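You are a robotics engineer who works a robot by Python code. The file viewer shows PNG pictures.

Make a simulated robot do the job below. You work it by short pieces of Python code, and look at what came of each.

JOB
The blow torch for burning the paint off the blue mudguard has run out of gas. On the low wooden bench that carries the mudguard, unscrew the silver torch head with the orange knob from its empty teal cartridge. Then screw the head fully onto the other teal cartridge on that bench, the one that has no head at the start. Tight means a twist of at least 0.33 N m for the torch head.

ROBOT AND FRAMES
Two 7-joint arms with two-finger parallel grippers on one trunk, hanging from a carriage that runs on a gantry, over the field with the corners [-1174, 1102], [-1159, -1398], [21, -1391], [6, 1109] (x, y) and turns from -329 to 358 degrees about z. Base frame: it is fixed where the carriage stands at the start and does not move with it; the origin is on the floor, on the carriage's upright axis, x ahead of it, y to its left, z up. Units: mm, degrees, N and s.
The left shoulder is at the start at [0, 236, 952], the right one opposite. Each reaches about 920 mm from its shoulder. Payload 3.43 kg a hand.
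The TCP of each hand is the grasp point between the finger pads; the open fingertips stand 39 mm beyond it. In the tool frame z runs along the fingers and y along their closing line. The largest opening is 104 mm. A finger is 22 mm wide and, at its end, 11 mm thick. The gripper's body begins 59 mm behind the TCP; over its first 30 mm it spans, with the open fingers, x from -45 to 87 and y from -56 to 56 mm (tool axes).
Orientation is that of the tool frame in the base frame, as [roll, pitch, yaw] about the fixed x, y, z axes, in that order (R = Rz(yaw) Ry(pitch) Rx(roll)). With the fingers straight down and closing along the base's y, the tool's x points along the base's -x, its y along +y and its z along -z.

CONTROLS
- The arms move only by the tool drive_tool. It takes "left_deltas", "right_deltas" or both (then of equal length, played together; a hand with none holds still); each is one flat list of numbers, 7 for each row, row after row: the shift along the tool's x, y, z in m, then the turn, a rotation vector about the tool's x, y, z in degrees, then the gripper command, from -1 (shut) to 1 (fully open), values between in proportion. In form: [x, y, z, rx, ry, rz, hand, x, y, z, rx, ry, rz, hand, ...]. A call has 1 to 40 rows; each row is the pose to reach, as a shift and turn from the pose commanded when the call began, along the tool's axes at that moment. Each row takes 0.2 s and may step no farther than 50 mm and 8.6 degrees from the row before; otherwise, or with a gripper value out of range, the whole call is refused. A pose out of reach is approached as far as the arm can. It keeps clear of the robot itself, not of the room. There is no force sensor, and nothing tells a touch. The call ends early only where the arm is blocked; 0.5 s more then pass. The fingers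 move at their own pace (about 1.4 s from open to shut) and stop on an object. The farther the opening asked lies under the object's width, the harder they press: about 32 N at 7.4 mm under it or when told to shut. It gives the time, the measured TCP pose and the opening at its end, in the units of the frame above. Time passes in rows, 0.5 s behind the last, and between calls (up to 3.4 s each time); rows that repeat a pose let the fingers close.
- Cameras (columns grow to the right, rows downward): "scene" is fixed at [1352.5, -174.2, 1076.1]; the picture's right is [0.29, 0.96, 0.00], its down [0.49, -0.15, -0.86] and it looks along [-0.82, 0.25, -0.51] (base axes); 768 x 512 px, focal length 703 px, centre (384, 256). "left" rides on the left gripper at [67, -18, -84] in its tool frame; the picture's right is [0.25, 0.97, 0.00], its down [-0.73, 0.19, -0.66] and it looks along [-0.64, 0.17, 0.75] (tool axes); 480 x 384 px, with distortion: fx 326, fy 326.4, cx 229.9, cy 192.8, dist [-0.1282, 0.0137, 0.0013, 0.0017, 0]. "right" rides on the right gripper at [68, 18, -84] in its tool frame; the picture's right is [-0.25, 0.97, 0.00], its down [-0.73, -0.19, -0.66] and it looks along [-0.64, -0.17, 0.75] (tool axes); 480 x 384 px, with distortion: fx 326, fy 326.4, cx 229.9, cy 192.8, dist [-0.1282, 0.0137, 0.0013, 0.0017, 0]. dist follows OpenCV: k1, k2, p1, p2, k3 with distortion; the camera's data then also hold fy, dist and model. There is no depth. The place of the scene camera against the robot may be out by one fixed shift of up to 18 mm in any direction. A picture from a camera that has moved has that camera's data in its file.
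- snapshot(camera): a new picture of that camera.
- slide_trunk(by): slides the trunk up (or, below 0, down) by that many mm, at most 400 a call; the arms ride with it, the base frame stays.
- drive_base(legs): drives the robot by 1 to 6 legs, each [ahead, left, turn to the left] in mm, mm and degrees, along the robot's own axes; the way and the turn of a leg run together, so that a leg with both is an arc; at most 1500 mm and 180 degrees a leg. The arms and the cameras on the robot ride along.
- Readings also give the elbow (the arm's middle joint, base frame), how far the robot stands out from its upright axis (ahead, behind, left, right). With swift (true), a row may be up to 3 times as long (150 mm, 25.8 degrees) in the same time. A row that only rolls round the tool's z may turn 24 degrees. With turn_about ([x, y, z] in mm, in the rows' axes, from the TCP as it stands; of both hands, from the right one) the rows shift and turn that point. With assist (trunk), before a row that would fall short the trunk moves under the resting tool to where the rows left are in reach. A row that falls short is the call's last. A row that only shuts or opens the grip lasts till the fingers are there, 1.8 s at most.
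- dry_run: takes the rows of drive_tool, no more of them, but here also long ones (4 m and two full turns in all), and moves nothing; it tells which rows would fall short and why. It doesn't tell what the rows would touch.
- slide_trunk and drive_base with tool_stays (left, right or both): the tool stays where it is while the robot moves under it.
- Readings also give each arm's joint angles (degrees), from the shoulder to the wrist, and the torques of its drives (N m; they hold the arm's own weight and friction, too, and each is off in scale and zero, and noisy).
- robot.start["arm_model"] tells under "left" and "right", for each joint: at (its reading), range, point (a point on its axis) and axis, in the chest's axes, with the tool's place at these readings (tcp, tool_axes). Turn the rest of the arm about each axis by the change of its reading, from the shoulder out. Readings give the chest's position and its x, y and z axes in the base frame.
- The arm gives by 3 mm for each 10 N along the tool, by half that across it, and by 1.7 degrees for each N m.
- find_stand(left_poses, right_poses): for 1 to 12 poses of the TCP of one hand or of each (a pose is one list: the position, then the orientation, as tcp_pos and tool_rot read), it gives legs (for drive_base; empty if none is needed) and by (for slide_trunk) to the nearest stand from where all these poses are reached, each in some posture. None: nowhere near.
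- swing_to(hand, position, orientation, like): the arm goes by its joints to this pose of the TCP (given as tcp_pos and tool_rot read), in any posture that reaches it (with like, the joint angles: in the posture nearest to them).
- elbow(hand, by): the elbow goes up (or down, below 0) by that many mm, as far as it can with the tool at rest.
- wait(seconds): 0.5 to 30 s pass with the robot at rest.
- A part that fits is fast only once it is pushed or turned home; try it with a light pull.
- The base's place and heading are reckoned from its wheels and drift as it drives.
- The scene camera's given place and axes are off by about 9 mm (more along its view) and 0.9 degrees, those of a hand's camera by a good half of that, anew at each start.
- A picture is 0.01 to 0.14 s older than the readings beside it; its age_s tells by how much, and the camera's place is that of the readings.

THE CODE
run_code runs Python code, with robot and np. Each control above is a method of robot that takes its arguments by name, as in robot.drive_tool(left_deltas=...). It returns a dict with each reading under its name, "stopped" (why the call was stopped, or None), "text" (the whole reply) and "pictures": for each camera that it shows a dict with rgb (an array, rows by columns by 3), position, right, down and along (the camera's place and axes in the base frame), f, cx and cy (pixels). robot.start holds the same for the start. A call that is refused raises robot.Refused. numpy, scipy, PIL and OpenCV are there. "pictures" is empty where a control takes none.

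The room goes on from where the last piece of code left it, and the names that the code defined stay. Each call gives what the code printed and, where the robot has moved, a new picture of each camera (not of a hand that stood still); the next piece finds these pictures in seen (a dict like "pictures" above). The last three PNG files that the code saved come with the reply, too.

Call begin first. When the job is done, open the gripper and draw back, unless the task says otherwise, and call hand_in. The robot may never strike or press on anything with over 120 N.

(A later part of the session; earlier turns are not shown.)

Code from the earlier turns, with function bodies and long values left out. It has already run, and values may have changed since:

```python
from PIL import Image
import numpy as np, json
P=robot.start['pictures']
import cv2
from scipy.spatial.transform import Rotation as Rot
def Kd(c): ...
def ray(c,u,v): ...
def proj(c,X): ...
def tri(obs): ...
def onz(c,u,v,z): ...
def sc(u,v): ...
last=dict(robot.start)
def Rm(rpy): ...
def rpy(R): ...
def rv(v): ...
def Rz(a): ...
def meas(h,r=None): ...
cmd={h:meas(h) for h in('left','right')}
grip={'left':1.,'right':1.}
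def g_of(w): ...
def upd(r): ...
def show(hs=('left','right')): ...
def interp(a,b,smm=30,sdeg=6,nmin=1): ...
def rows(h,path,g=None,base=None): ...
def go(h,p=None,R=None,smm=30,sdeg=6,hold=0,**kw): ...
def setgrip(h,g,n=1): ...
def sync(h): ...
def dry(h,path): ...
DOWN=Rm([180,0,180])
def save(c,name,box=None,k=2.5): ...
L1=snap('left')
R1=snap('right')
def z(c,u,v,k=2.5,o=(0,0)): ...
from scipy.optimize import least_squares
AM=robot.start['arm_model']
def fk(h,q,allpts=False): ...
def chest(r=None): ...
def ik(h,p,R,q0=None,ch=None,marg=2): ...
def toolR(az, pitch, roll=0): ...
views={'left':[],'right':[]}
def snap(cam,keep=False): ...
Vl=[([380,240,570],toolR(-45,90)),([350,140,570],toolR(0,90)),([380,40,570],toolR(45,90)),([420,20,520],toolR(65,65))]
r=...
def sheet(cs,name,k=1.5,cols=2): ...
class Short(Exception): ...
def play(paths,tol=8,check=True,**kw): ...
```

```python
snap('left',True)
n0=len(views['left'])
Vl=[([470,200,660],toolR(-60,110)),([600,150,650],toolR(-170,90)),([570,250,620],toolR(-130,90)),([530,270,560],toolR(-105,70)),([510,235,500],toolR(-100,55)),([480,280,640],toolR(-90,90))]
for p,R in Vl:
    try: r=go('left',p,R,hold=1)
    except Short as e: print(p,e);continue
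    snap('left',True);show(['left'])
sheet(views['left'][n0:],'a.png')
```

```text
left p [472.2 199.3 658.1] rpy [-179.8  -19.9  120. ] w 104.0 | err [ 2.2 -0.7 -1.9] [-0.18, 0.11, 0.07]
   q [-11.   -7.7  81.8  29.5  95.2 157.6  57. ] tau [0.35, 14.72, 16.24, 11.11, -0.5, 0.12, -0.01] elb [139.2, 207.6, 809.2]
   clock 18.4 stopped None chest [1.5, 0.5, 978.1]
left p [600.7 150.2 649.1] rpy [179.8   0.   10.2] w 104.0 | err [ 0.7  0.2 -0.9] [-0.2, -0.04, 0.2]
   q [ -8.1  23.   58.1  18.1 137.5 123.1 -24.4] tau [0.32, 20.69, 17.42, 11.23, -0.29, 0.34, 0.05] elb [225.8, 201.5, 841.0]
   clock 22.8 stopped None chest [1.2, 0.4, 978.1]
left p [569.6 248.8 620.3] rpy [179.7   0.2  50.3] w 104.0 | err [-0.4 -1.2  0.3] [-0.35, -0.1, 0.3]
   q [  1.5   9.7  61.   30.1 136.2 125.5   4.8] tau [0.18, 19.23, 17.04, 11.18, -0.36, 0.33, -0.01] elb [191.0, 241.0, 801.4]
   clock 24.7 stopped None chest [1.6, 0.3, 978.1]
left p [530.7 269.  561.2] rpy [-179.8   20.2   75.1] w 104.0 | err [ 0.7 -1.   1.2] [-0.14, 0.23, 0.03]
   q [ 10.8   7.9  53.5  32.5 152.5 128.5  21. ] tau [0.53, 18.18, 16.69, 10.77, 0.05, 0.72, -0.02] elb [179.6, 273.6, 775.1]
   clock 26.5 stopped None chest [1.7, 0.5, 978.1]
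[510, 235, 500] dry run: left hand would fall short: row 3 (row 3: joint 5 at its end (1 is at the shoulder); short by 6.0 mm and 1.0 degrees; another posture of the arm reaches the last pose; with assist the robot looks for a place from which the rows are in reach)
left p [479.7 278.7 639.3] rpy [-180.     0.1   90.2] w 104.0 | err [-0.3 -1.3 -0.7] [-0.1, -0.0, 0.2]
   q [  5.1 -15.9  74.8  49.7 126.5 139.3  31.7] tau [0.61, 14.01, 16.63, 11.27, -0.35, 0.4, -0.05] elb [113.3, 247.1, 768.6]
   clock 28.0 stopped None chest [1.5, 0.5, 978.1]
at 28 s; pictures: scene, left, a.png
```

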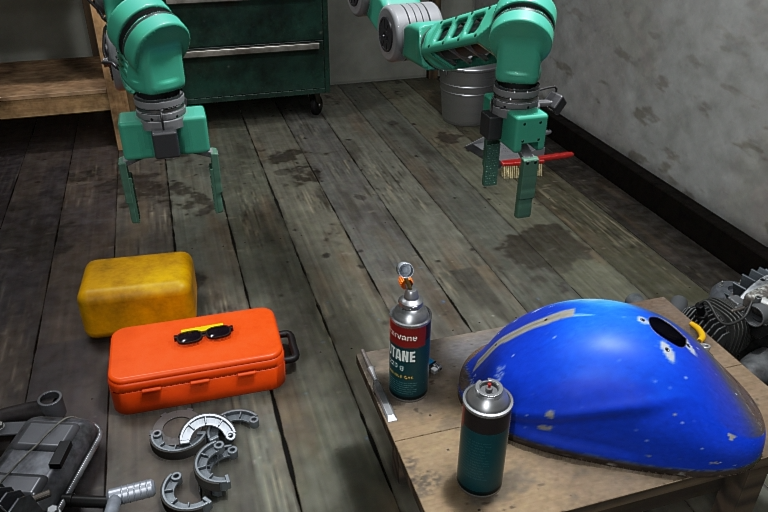

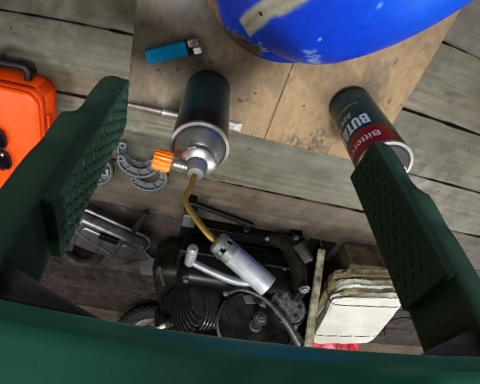

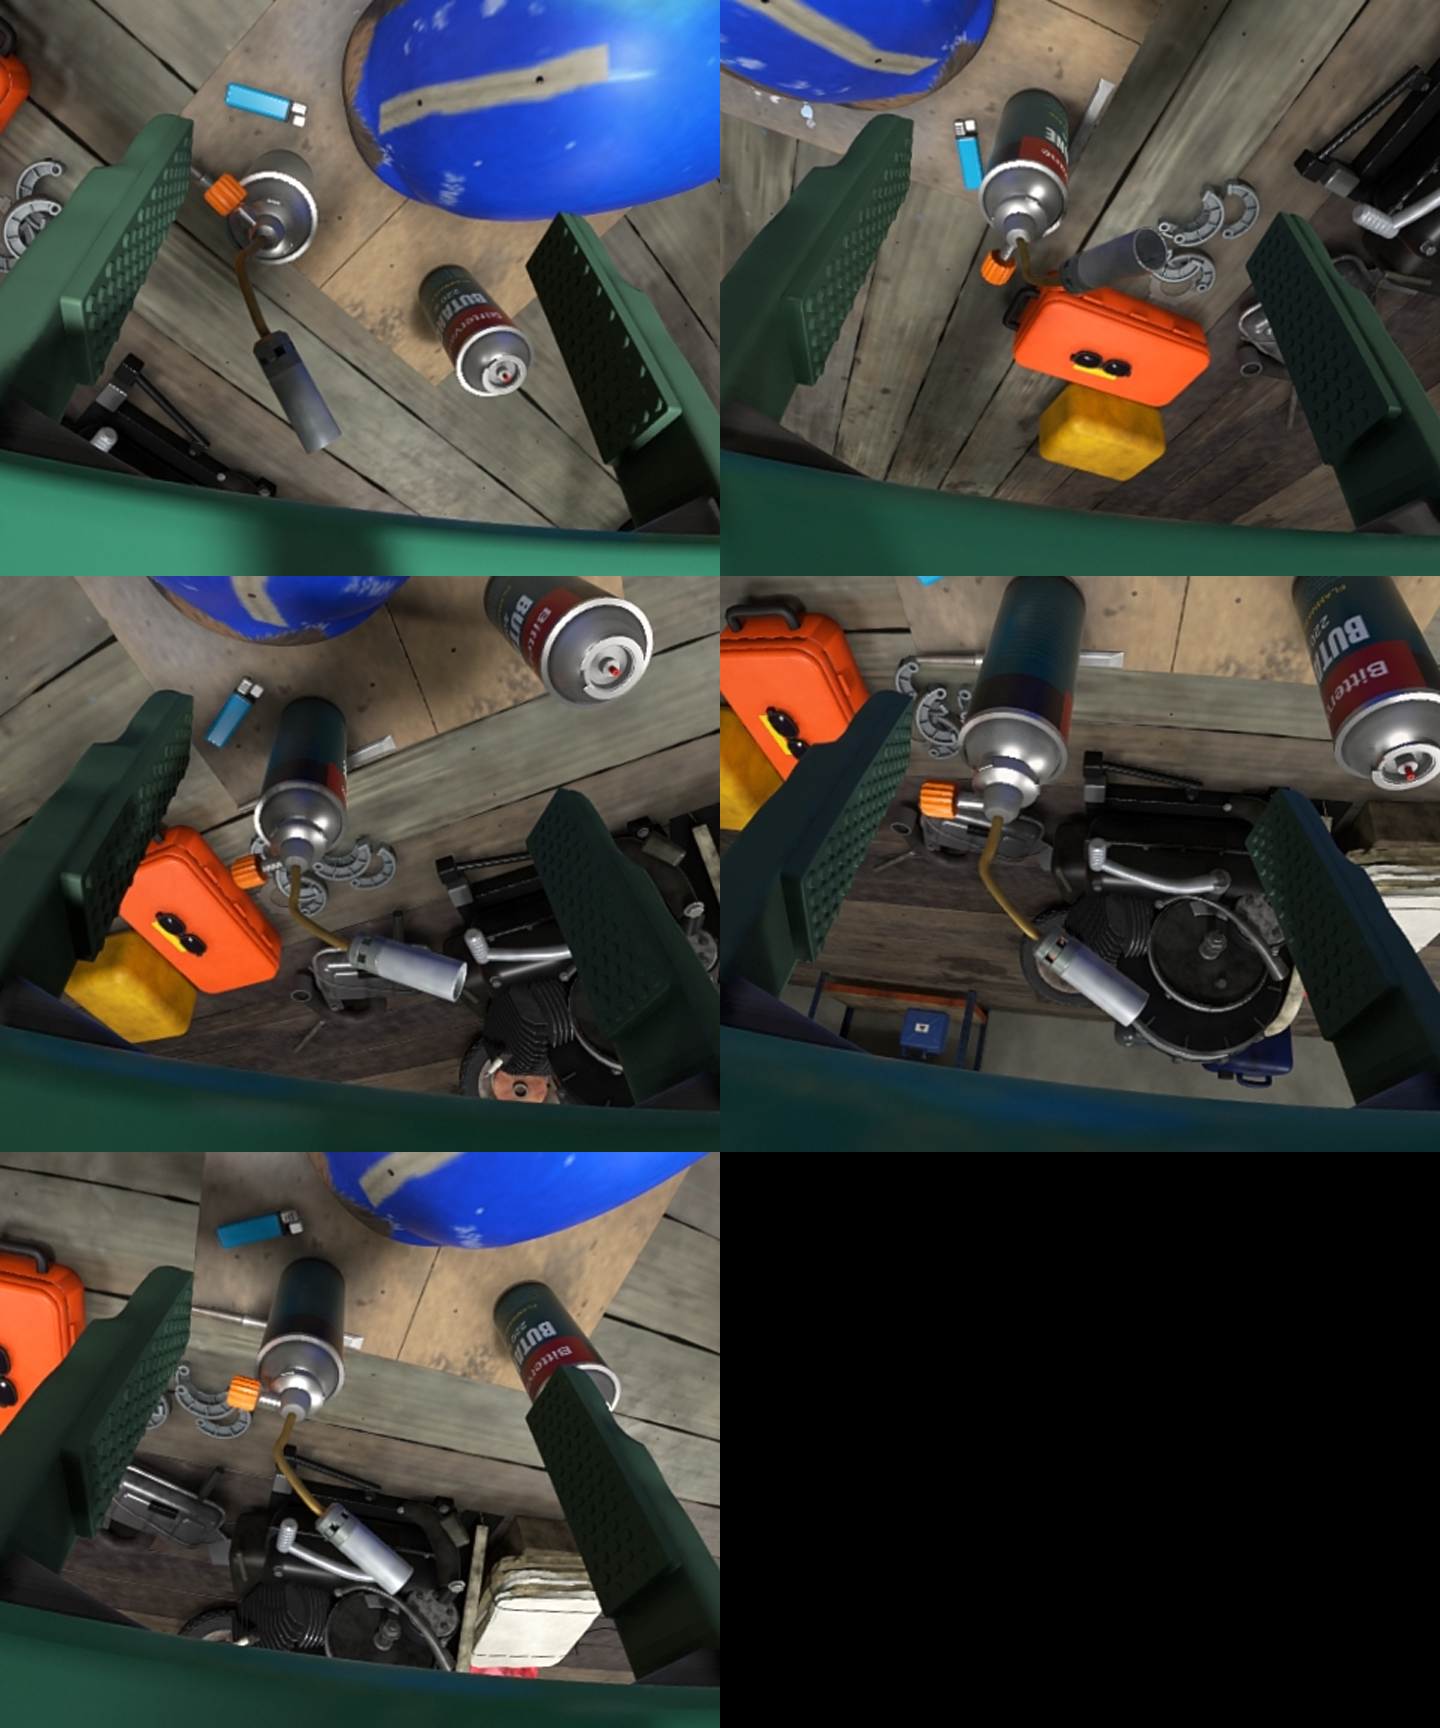

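```python
n0=len(views['right'])
go('left',[430,360,660],toolR(-60,90))
Vr=[([340,70,600],toolR(20,90)),([470,-20,600],toolR(95,90)),([580,-30,590],toolR(130,90)),([470,-20,520],toolR(85,70)),([435,30,470],toolR(62,50)),([400,60,520],toolR(45,70)),([420,20,660],toolR(50,105)),([400,-60,600],toolR(40,85))]
for p,R in Vr:
    try: r=go('right',p,R,hold=1)
    except Short as e: print(p,e);continue
    snap('right',True);show(['right'])
sheet(views['right'][n0:],'a.png')
```

```text
right p [338.9  69.1 597.9] rpy [-179.8    0.1 -160.3] w 104.3 | err [-1.1 -0.9 -2.1] [-0.15, -0.16, -0.3]
   q [-42.1 -13.   50.   73.9 122.9 143.9 145.4] tau [0.68, 13.19, 13.28, 10.69, 0.27, -0.08, 0.15] elb [66.8, -172.2, 712.3]
   clock 32.0 stopped None chest [1.4, 0.2, 978.1]
right p [470.2 -18.4 600.4] rpy [179.9   0.  -85. ] w 104.3 | err [0.2 1.6 0.4] [-0.01, 0.1, -0.0]
   q [-24.8  -2.4  55.6  52.4 130.2 134.2  60. ] tau [-0.22, 16.47, 14.84, 10.92, 0.08, 0.03, 0.15] elb [128.4, -175.0, 750.0]
   clock 35.0 stopped None chest [1.6, 0.4, 978.1]
right p [580.  -28.8 588.5] rpy [-179.9   -0.2  -50.2] w 104.3 | err [ 0.   1.2 -1.5] [-0.09, -0.21, -0.2]
   q [-19.8  27.3  38.6  30.2 139.8 118.3  30. ] tau [0.51, 22.97, 15.36, 11.09, 0.24, -0.08, 0.16] elb [224.1, -154.7, 800.7]
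   clock 36.8 stopped None chest [1.3, 0.5, 978.1]
right p [470.4 -19.3 518.1] rpy [-179.9   20.   -95.2] w 104.3 | err [ 0.4  0.7 -1.9] [-0.01, -0.09, -0.23]
   q [-17.4  -6.3  41.7  62.4 163.1 109.2  78.6] tau [0.34, 15.57, 13.73, 10.68, 0.46, 0.18, 0.07] elb [100.6, -205.0, 704.5]
   clock 39.3 stopped None chest [1.7, 0.6, 978.1]
[435, 30, 470] dry run: right hand would fall short: row 1, 2, 3, 4, 5, 6, 7 (row 1: joint 5 at its end (1 is at the shoulder); short by 3.0 mm and 1.0 degrees; another posture of the arm reaches the last pose; with assist the robot looks for a place from which the rows are in reach)
right p [399.9  61.2 520.9] rpy [-180.    19.8 -135.3] w 104.3 | err [-0.1  1.2  0.9] [-0.14, 0.14, -0.3]
   q [-35.3 -17.6  40.3  78.1 153.6  97.4 140.9] tau [0.62, 12.41, 13.06, 10.96, 0.33, -0.2, 0.07] elb [39.6, -206.9, 689.3]
   clock 41.2 stopped None chest [1.5, 0.4, 978.1]
right p [420.   20.4 658.6] rpy [ 179.9  -14.8 -130.3] w 104.3 | err [ 0.   0.4 -1.4] [0.22, -0.06, -0.33]
   q [-33.3   1.1  74.7  28.  101.1 163.9  87.7] tau [0.09, 18.5, 14.81, 10.59, 0.16, -0.08, 0.15] elb [143.3, -143.3, 812.2]
   clock 43.1 stopped None chest [1.6, 0.6, 978.1]
right p [398.7 -59.3 598.5] rpy [-179.8    5.  -139.9] w 104.3 | err [-1.3  0.7 -1.5] [-0.15, -0.13, 0.08]
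   q [-23.4 -22.   52.6  81.3 130.  136.4 112.5] tau [-0.21, 11.86, 13.23, 10.29, 0.11, 0.06, 0.07] elb [49.0, -215.7, 706.4]
   clock 44.5 stopped None chest [1.6, 0.6, 978.1]
at 45 s; pictures: scene, right, left
```

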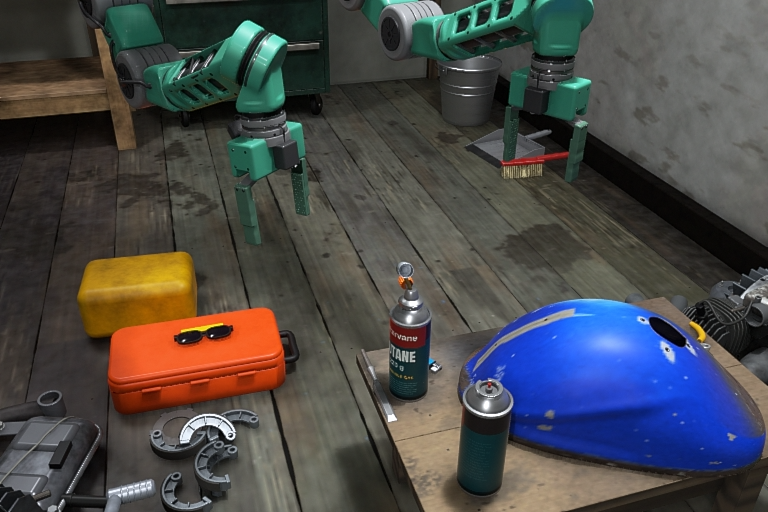

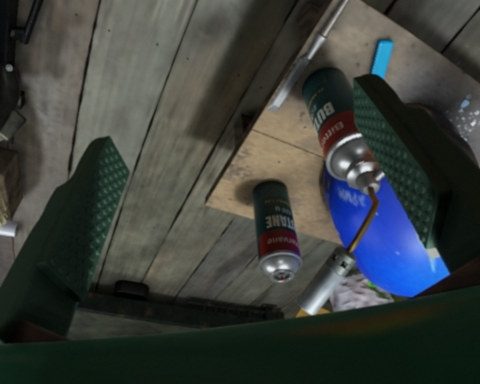

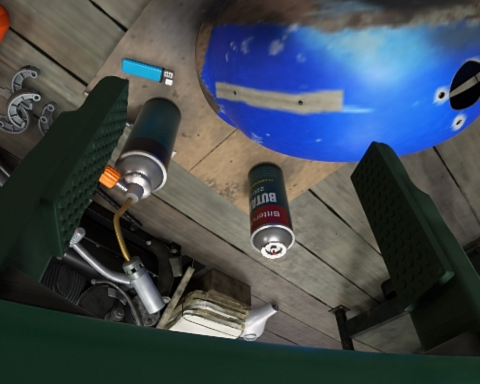

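```python
import os,time
print(os.getcwd(),os.listdir('.'))
sheet(views['right'][1:],'rviews.png')
def mask(h):
    m=np.full((384,480),255,np.uint8)
    if h=='left':
        polys=[[(0,165),(55,108),(75,100),(98,70),(135,72),(135,130),(72,262),(50,285),(100,305),(0,305)],[(345,175),(370,135),(392,138),(480,245),(480,384),(380,384),(385,310)],[(0,292),(240,328),(480,347),(480,384),(0,384)]]
    else:
        polys=[[(0,275),(50,182),(95,132),(115,132),(136,172),(88,305),(72,345),(0,350)],[(348,70),(385,68),(430,103),(480,160),(480,290),(440,285),(418,252),(348,125)],[(0,336),(240,320),(480,280),(480,384),(0,384)]]
    for p in polys: cv2.fillPoly(m,[np.array(p,np.int32)],0)
    return m
allv=[]
for h in('left','right'):
    c=dict(P[h]);c['hand']=h;allv.append(c);allv+=views[h]
sift=cv2.SIFT_create(contrastThreshold=0.015)
def feats(c):
    g=cv2.cvtColor(c['rgb'],cv2.COLOR_RGB2GRAY);g=cv2.createCLAHE(2,(4,4)).apply(g)
    k,d=sift.detectAndCompute(g,mask(c['hand']))
    uv=np.array([p.pt for p in k])-0.25
    K,dd=Kd(c);n=cv2.undistortPointsIter(uv[:,None],K,dd,None,None,(3,50,1e-9))[:,0]
    d=np.sqrt(d/d.sum(1,keepdims=True))
    return n,d.astype('f4')
F=[feats(c) for c in allv];print([len(f[0]) for f in F])
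def cR(c):
    M=np.stack([c['right'],c['down'],c['along']],1);u,s,vt=np.linalg.svd(M);return u@vt
M=[]
bf=cv2.BFMatcher()
for i in range(len(allv)):
    for j in range(i+1,len(allv)):
        bl=np.array(allv[j]['position'])-allv[i]['position']
        if np.linalg.norm(bl)<20: continue
        for a,b in bf.knnMatch(F[i][1],F[j][1],k=2):
            if a.distance<0.72*b.distance: M.append((i,j,*F[i][0][a.queryIdx],*F[j][0][a.trainIdx]))
M=np.array(M);print(M.shape)
Rs=np.array([cR(c) for c in allv]);Ts=np.array([c['position'] for c in allv]);H=np.array([c['hand']=='right' for c in allv]).astype(int)
def poses(x):
    dR=Rot.from_rotvec(np.radians(x[:12].reshape(2,6)[:,3:])).as_matrix()[H];dt=x[:12].reshape(2,6)[H,:3]
    R=Rs@dR;T=Ts+np.einsum('nij,nj->ni',Rs,dt)
    if len(x)>12:
        e=x[12:].reshape(-1,6);R=Rot.from_rotvec(np.radians(e[:,3:])).as_matrix()@R;T=T+e[:,:3]
    return R,T
def epi(x,M):
    R,T=poses(x);i=M[:,0].astype(int);j=M[:,1].astype(int)
    a=np.einsum('nij,nj->ni',R[i],np.c_[M[:,2:4],np.ones(len(M))]);b=np.einsum('nij,nj->ni',R[j],np.c_[M[:,4:6],np.ones(len(M))])
    t=T[j]-T[i];e=np.sum(np.cross(a,b)*t,1)
    g1=np.einsum('nji,nj->ni',R[i],np.cross(b,t))[:,:2];g2=np.einsum('nji,nj->ni',R[j],np.cross(t,a))[:,:2]
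    return 326*e/np.sqrt((g1**2).sum(1)+(g2**2).sum(1))
x=np.zeros(12);M1=M[abs(epi(x,M))<12];print(len(M1))
s=least_squares(lambda x:np.r_[epi(x,M1),x/np.tile([5,5,5,.5,.5,.5],2)*.5],x,loss='cauchy',f_scale=.7);x=s.x
print(np.round(x,2).tolist(),np.median(abs(epi(x,M1))))
M2=M[abs(epi(x,M))<2.5];print(len(M2))
x2=np.r_[x,np.zeros(6*len(allv))];pr=np.r_[np.tile([5,5,5,.5,.5,.5],2),np.tile([.5,.5,.5,.1,.1,.1],len(allv))]
s=least_squares(lambda x:np.r_[epi(x,M2),x/pr*.5],x2,loss='soft_l1',f_scale=.5);x2=s.x
print(np.round(x2[:12],2).tolist(),np.median(abs(epi(x2,M2))));print(x2[12:].reshape(-1,6).std(0).round(3).tolist())
print(np.sqrt(np.diag(np.linalg.inv(s.jac.T@s.jac)))[:12].round(2).tolist())
```

```text
/workdir/runs/start0 ['now.json', '.link', '.new', 'a.png', '.mark', 'c.png', '.shown', 'printed.txt', 'pics', 'b.png']
[1609, 1406, 1312, 1429, 1303, 1247, 1505, 1462, 1477, 1477, 1498, 1524, 1545, 1328, 1380, 1269, 1357, 1362, 1271, 1314, 1361]
(14555, 6)
13564
[-8.86, -3.31, 0.24, -0.49, -0.13, -0.6, -1.5, 0.82, -1.34, -0.16, 0.45, -0.14] 0.32054227297324245
13400
[-7.79, -3.63, -0.35, -0.47, -0.3, -0.44, -0.23, -1.1, -1.2, -0.17, 0.2, 0.03] 0.13819399814496267
[0.529, 0.525, 0.803, 0.033, 0.06, 0.039]
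[0.75, 1.48, 2.01, 0.08, 0.14, 0.15, 0.87, 1.61, 2.04, 0.1, 0.15, 0.15]
at 45 s; pictures: none, as the robot has not moved
```

View /workdir/runs/start0/rviews.png

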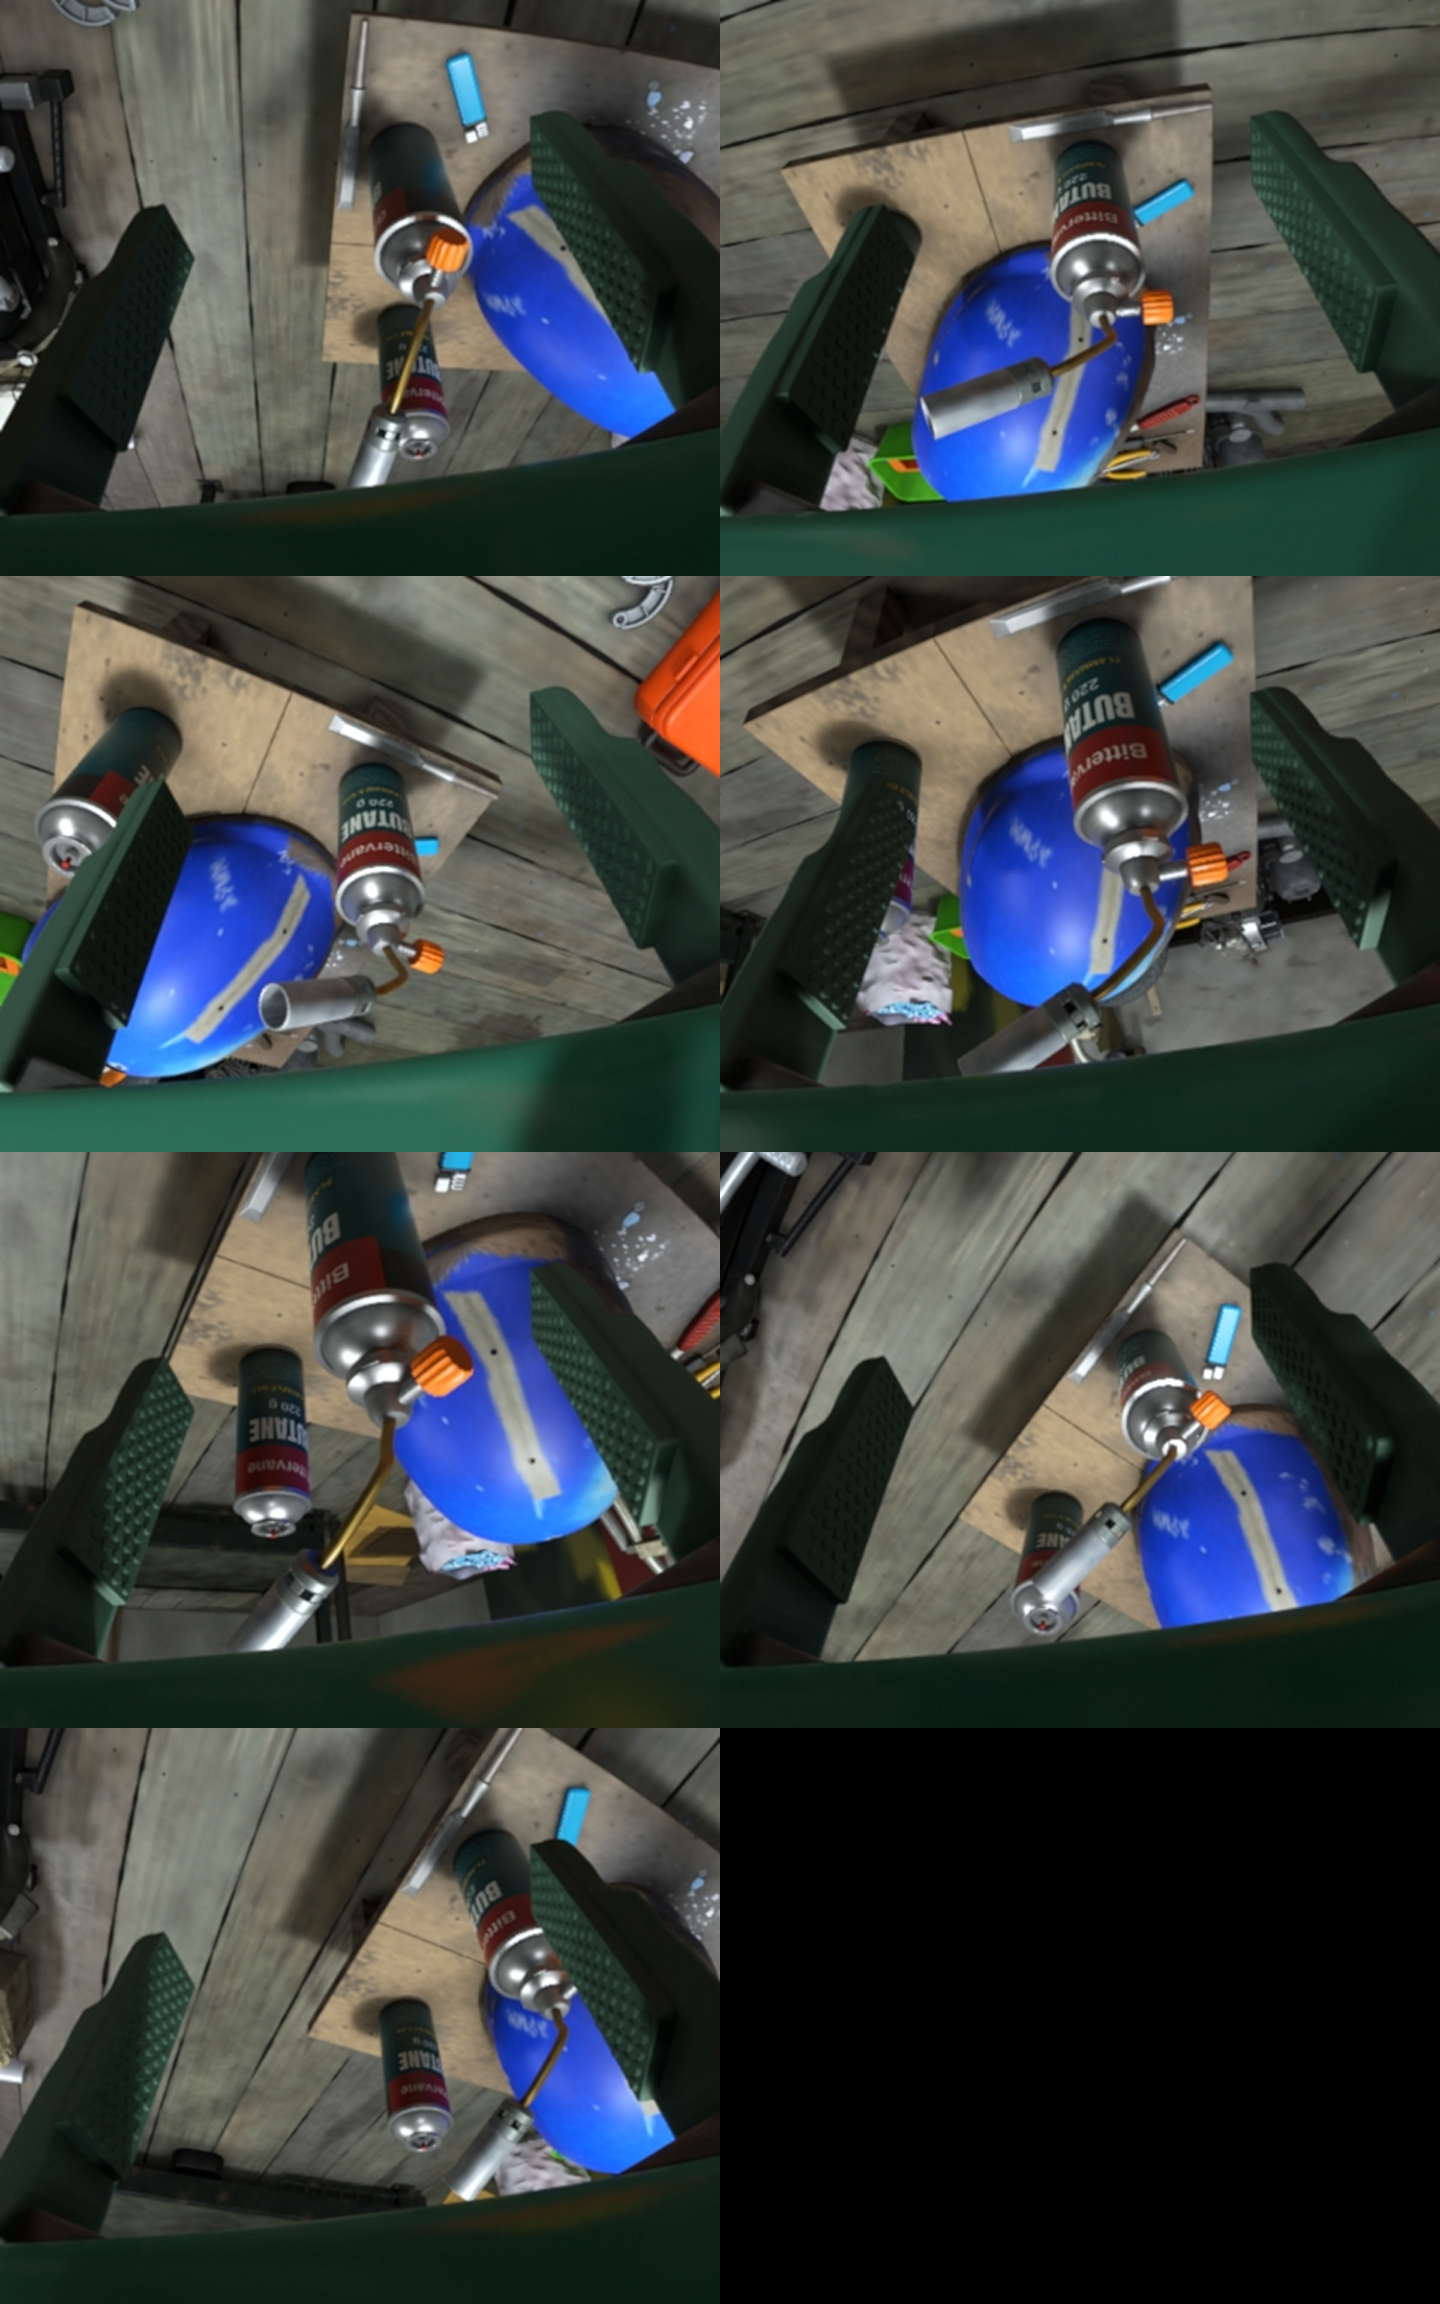

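```python
CAL={'left':x2[:6].copy(),'right':x2[6:12].copy()}
def mk(c,R,T):
    d=dict(c);d['position']=T;d['right'],d['down'],d['along']=R[:,0],R[:,1],R[:,2];return d
def cal(c,h=None):
    h=h or c['hand'];R=cR(c)
    return mk(c,R@rv(CAL[h][3:]),np.array(c['position'])+R@CAL[h][:3])
Rb,Tb=poses(x2);V=[mk(c,Rb[i],Tb[i]) for i,c in enumerate(allv)]
for n,a,b in [('neck top',(565,480),(670,486)),('bend',(541,550),(673,515)),('nozzle base',(627,665),(558,622)),('nozzle tip',(775,785),(380,762)),('knob',(476,446),(757,428)),('B stem',(1078,488),(362,705)),('seam',(717,368),(422,282)),('bench corner',(359,280),(760,3)),('chisel tip',(652,340),(492,246)),('lighter',(470,146),(790,228))]:
    print(n,*tri([z(cal(L1,'left'),*a),z(cal(R1,'right'),*b)]))
def rect(c,X,half=60,ppm=5,up=(0,0,1)):
    # virtual upright pinhole view centred on X; ppm pixels per mm at X
    o=np.array(c['position']);f=np.array(X,float)-o;D=np.linalg.norm(f);f/=D
    r=np.cross(f,up);r/=np.linalg.norm(r);d=np.cross(f,r);n=int(2*half*ppm)
    vc=dict(position=o,right=r,down=d,along=f,f=ppm*D,cx=n/2,cy=n/2)
    u,v=np.meshgrid(np.arange(n)-n/2,np.arange(n)-n/2)
    W=f*vc['f']+u[...,None]*r+v[...,None]*d
    Y=W@np.stack([c['right'],c['down'],c['along']],1);xx=Y[...,0]/Y[...,2];yy=Y[...,1]/Y[...,2]
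    K,k=Kd(c);r2=xx*xx+yy*yy;s_=1+k[0]*r2+k[1]*r2*r2
    xd=xx*s_+2*k[2]*xx*yy+k[3]*(r2+2*xx*xx);yd=yy*s_+k[2]*(r2+2*yy*yy)+2*k[3]*xx*yy
    vc['rgb']=cv2.remap(c['rgb'],(K[0,0]*xd+K[0,2]).astype('f4'),(K[1,1]*yd+K[1,2]).astype('f4'),cv2.INTER_CUBIC)
    return vc
for i,c in enumerate(V): print(i,c['hand'],c['position'])
RV={i:rect(V[i],[472,135,450],60,6) for i in (2,4,10,15,16,17)}
sheet(list(RV.values()),'head1.png',1,3)
```

```text
neck top [470.9 135.3 454.7] [0.7 0.7]
bend [464.9 124.  483.1] [0.8 0.8]
nozzle base [501.  109.8 517.5] [1.2 1.2]
nozzle tip [559.3  96.6 549.8] [1.3 1.3]
knob [434.7 137.7 448.2] [0.7 0.7]
B stem [693.7 173.4 434.7] [1.8 1.8]
seam [583.1  76.5 246.5] [1.8 1.8]
bench corner [349.9  76.8 239.1] [0.5 0.5]
chisel tip [535.7  86.2 247.9] [1.4 1.4]
lighter [401.4 180.6 252.5] [2.1 2.1]
0 left [374.7 278.  788.7]
1 left [424.2 339.2 691.4]
2 left [314.  271.2 650.2]
3 left [282.4 114.8 650.8]
4 left [341.9 -13.5 651.2]
5 left [343.1 -13.3 649.5]
6 left [317.5  72.6 679.9]
7 left [431.3 218.1 758.8]
8 left [663.3 187.6 729.7]
9 left [593.4 318.9 699.8]
10 left [529.4 365.8 611.3]
11 left [454.1 346.9 720.4]
12 right [399.8 -62.  778. ]
13 right [373.3 -34.2 674.2]
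14 right [267.2  62.1 680.9]
15 right [458.  -90.1 683.5]
16 right [609.2 -92.9 673.5]
17 right [ 443.1 -110.3  573.4]
18 right [319.5   6.8 575.3]
19 right [375.9  -2.6 757.3]
20 right [328.  -94.1 676.4]
at 45 s; pictures: none, as the robot has not moved
```

View /workdir/runs/start0/head1.png

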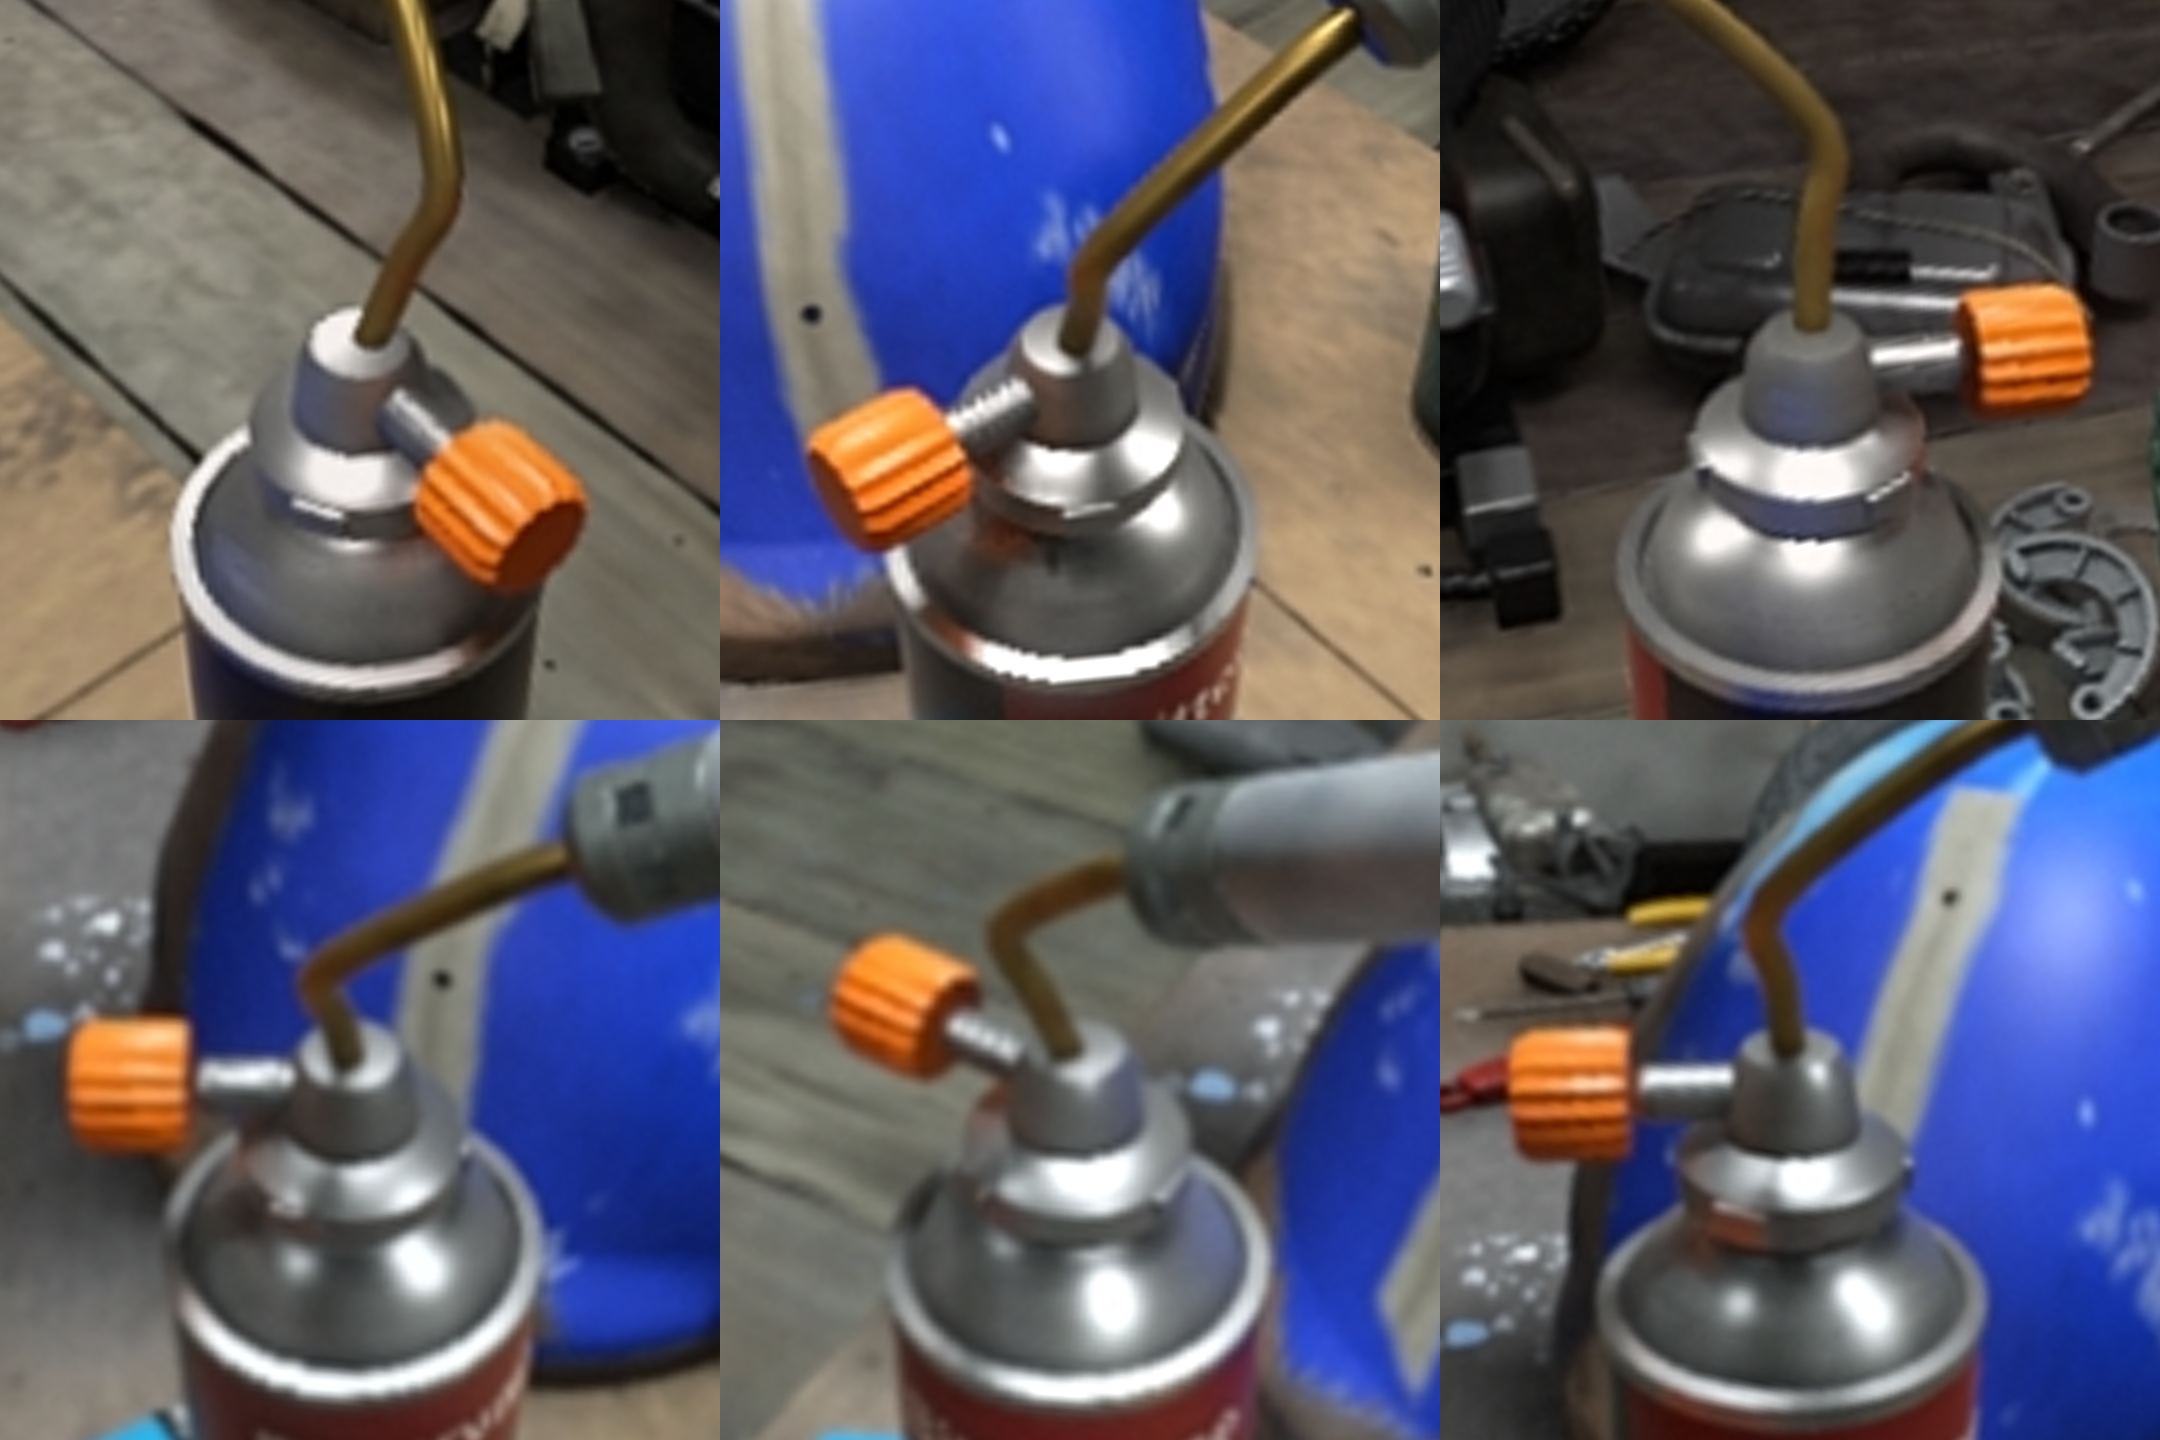

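```python
k=[2,4,10,15,16,17];T_=[RV[i] for i in k]
print('tube base',*tri([(c,*p) for c,p in zip(T_,[(370,340),(353,347),(372,325),(350,340),(345,330),(347,330)])]))
print('bend',*tri([(c,*p) for c,p in zip(T_,[(440,200),(367,275),(388,140),(315,262),(285,210),(325,200)])]))
print('knob c',*tri([(c,*p) for c,p in zip(T_,[(500,505),(170,470),(585,350),(130,365),(185,285),(130,372)])]))
def circ(cx,cy,zz,r,n=72):
    a=np.linspace(0,2*np.pi,n);return np.c_[cx+r*np.cos(a),cy+r*np.sin(a),np.full(n,zz)]
def over(c,curves,col=(0,255,0)):
    im=np.ascontiguousarray(c['rgb'].copy())
    for cv_ in curves:
        for p in proj(c,cv_):
            if np.all(abs(p)<5000): cv2.circle(im,(int(round(p[0])),int(round(p[1]))),1,col,-1)
    return im
# outer edge points of the can's top rim, and of the collar's upper edge
rim={0:[(170,525),(190,465),(220,635),(290,680),(370,697),(470,680),(525,625)],1:[(535,520),(515,455),(520,600),(450,665),(350,687),(250,665),(190,610)],2:[(178,560),(200,505),(563,550),(540,500),(230,650),(370,703),(500,665)],3:[(165,515),(185,455),(543,520),(515,450),(230,640),(350,682),(480,635)],4:[(168,545),(190,490),(552,545),(530,485),(230,660),(360,700),(490,660)],5:[(157,580),(180,530),(547,580),(520,525),(220,675),(350,705),(480,675)]}
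def fitc(obs,x0):
    def f(x):
        return np.array([np.hypot(*(onz(c,u,v,x[2])[:2]-x[:2]))-x[3] for c,u,v in obs])
    s=least_squares(f,x0,loss='soft_l1');return s.x,np.std(s.fun)
print(fitc([(T_[i],*p) for i in rim for p in rim[i]],[471,135,408,33]))
ax,ay=471.3,135.3
sheet([over(c,[circ(ax,ay,409,34),circ(ax,ay,432,19.3),circ(ax,ay,425,19.3),circ(ax,ay,439,11),circ(ax,ay,454.5,8.5)]) for c in T_],'head2.png',1,3)
```

```text
tube base [469.8 134.2 455.8] [0.4 0.5 0.2 0.5 0.3 0.2]
bend [464.6 124.2 483.3] [0.8 1.6 1.2 0.3 1.2 0.9]
knob c [434.  138.4 448.2] [0.7 0.7 0.6 0.5 0.1 0.2]
(array([470.8, 135.7, 406.6,  35.2]), np.float64(1.0525374984771347))
at 45 s; pictures: none, as the robot has not moved
```

View /workdir/runs/start0/head2.png

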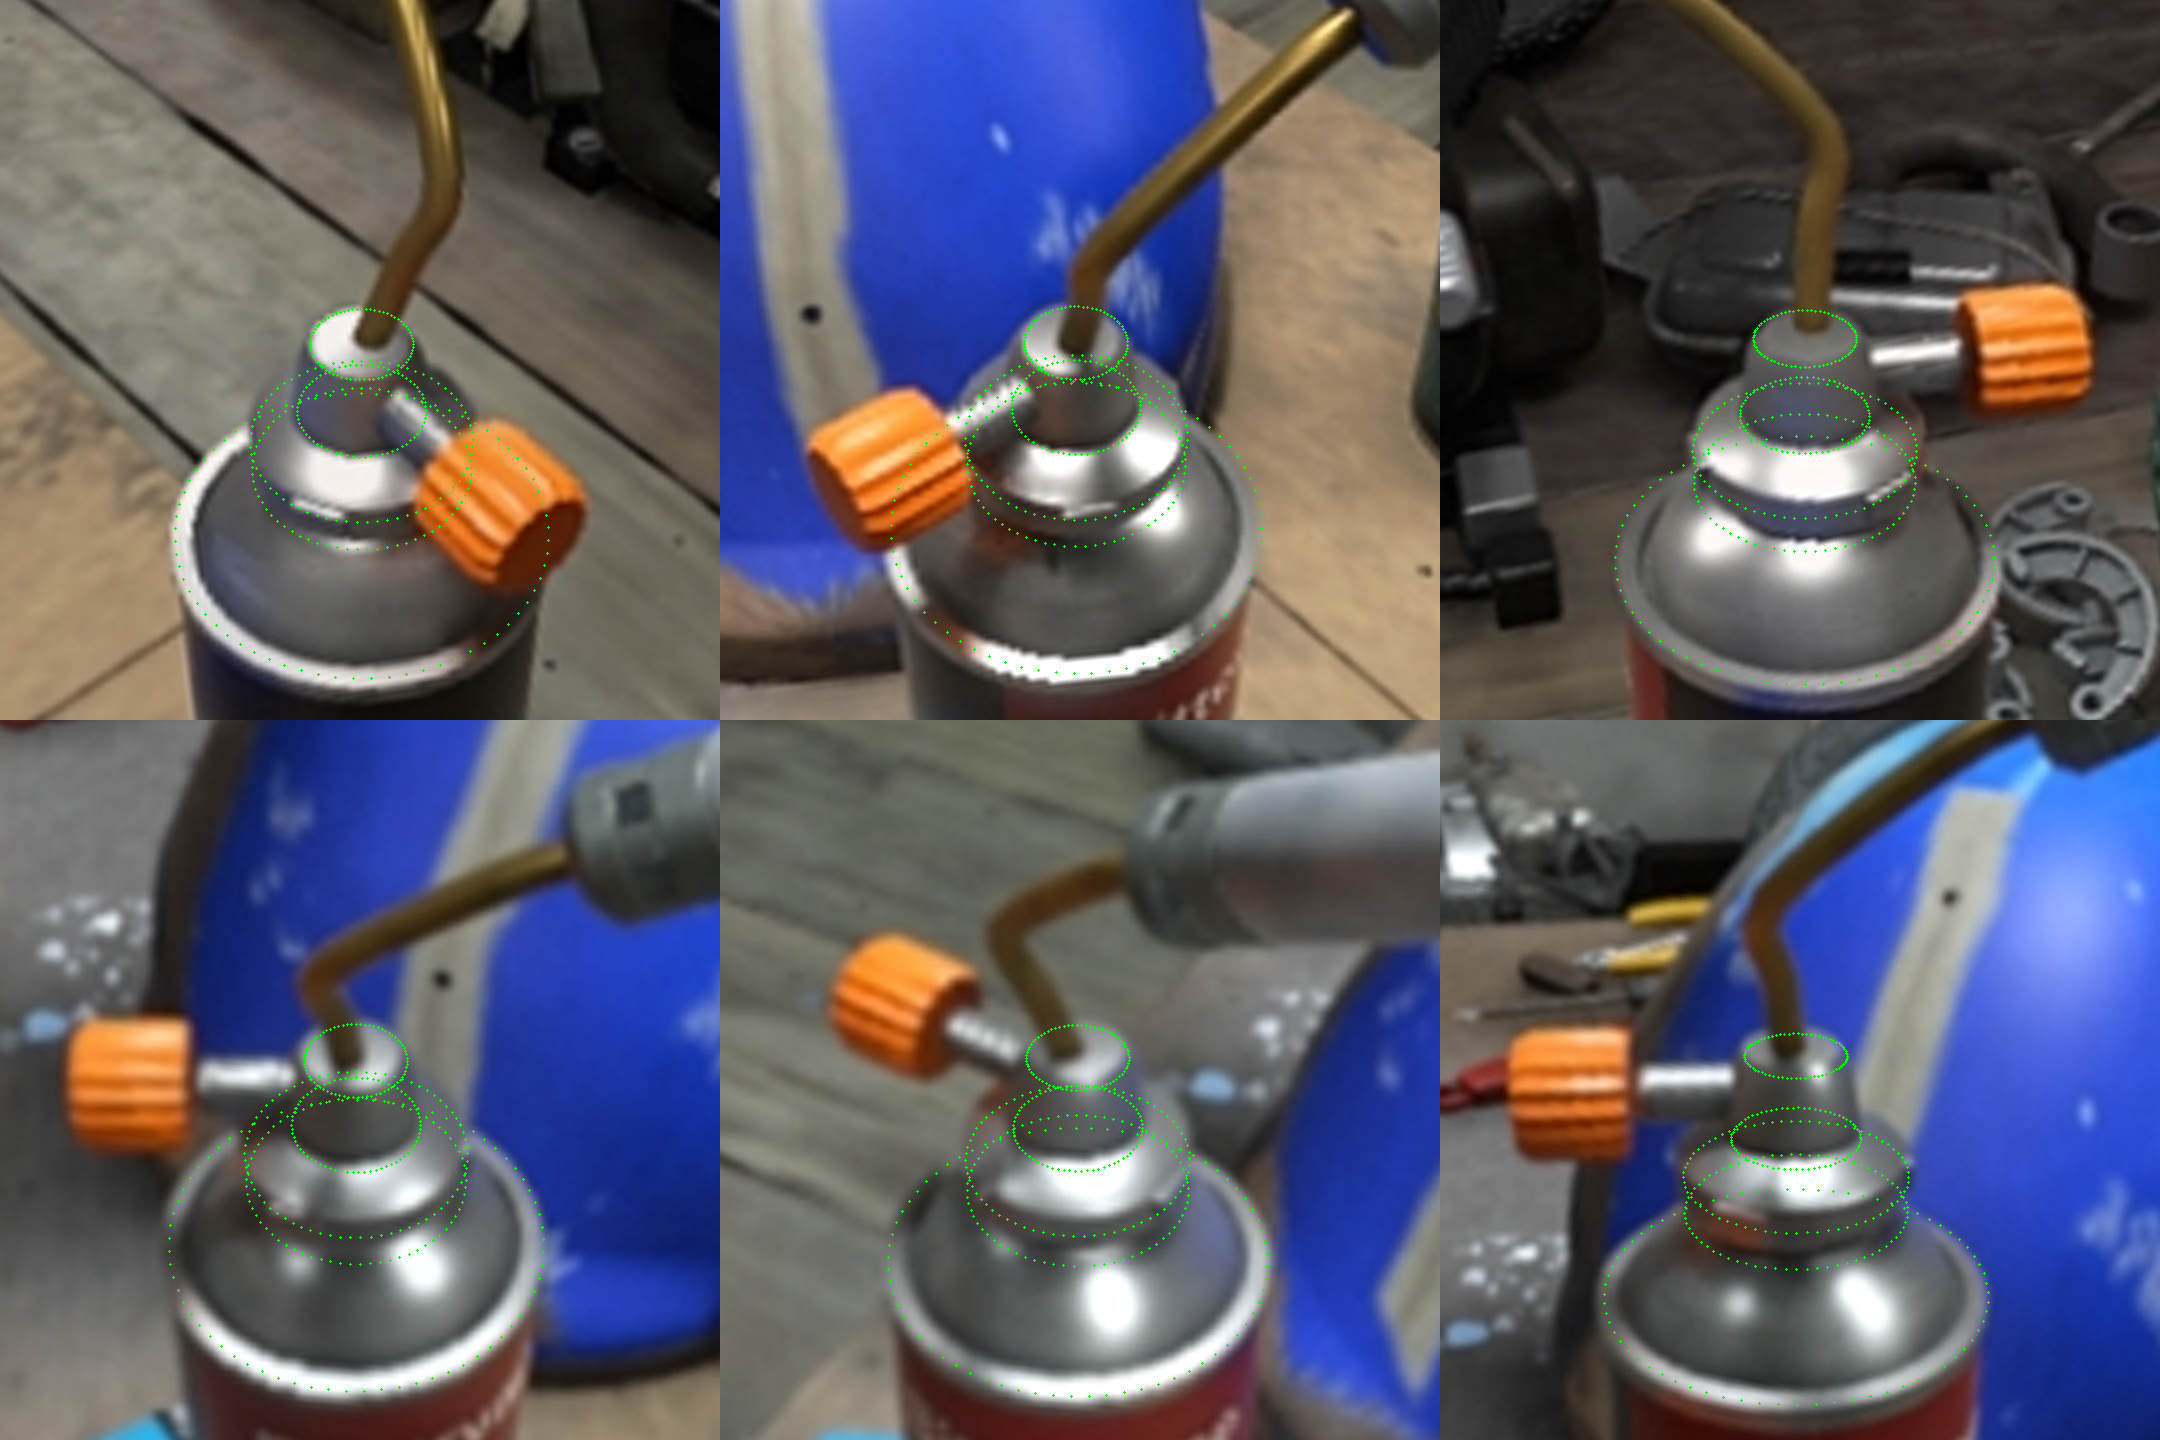

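```python
go('left',[600,230,640],toolR(-116,90),hold=1);show(['left'])
Sx=snap('scene')
p,R=meas('left')
def tl(h,X):
    p,R=meas(h);return p+np.atleast_2d(X)@R.T
vc=rect(Sx,tl('left',[10,0,-50])[0],110,4.5)
def seg(a,b,n=30): return np.linspace(a,b,n)
im=over(vc,[tl('left',seg([-45,0,-59],[87,0,-59])),tl('left',seg([-11,52,39],[11,52,39])),tl('left',seg([-11,-52,39],[11,-52,39])),tl('left',seg([0,0,-120],[0,0,39])),tl('left',[[67,-18,-84]])])
Image.fromarray(im).save('grip1.png')
```

```text
left p [600.5 228.3 638.9] rpy [-179.9    0.2   64. ] w 104.0 | err [ 0.5 -1.7 -1.1] [-0.14, 0.18, -0.0]
   q [ -0.5  21.7  51.3  28.6 135.  127.2  19.5] tau [0.92, 20.71, 17.53, 11.94, -0.17, 0.25, 0.05] elb [224.7, 231.7, 814.1]
   clock 47.1 stopped None chest [1.1, 0.7, 978.1]
at 47 s; pictures: scene, left, grip1.png
```

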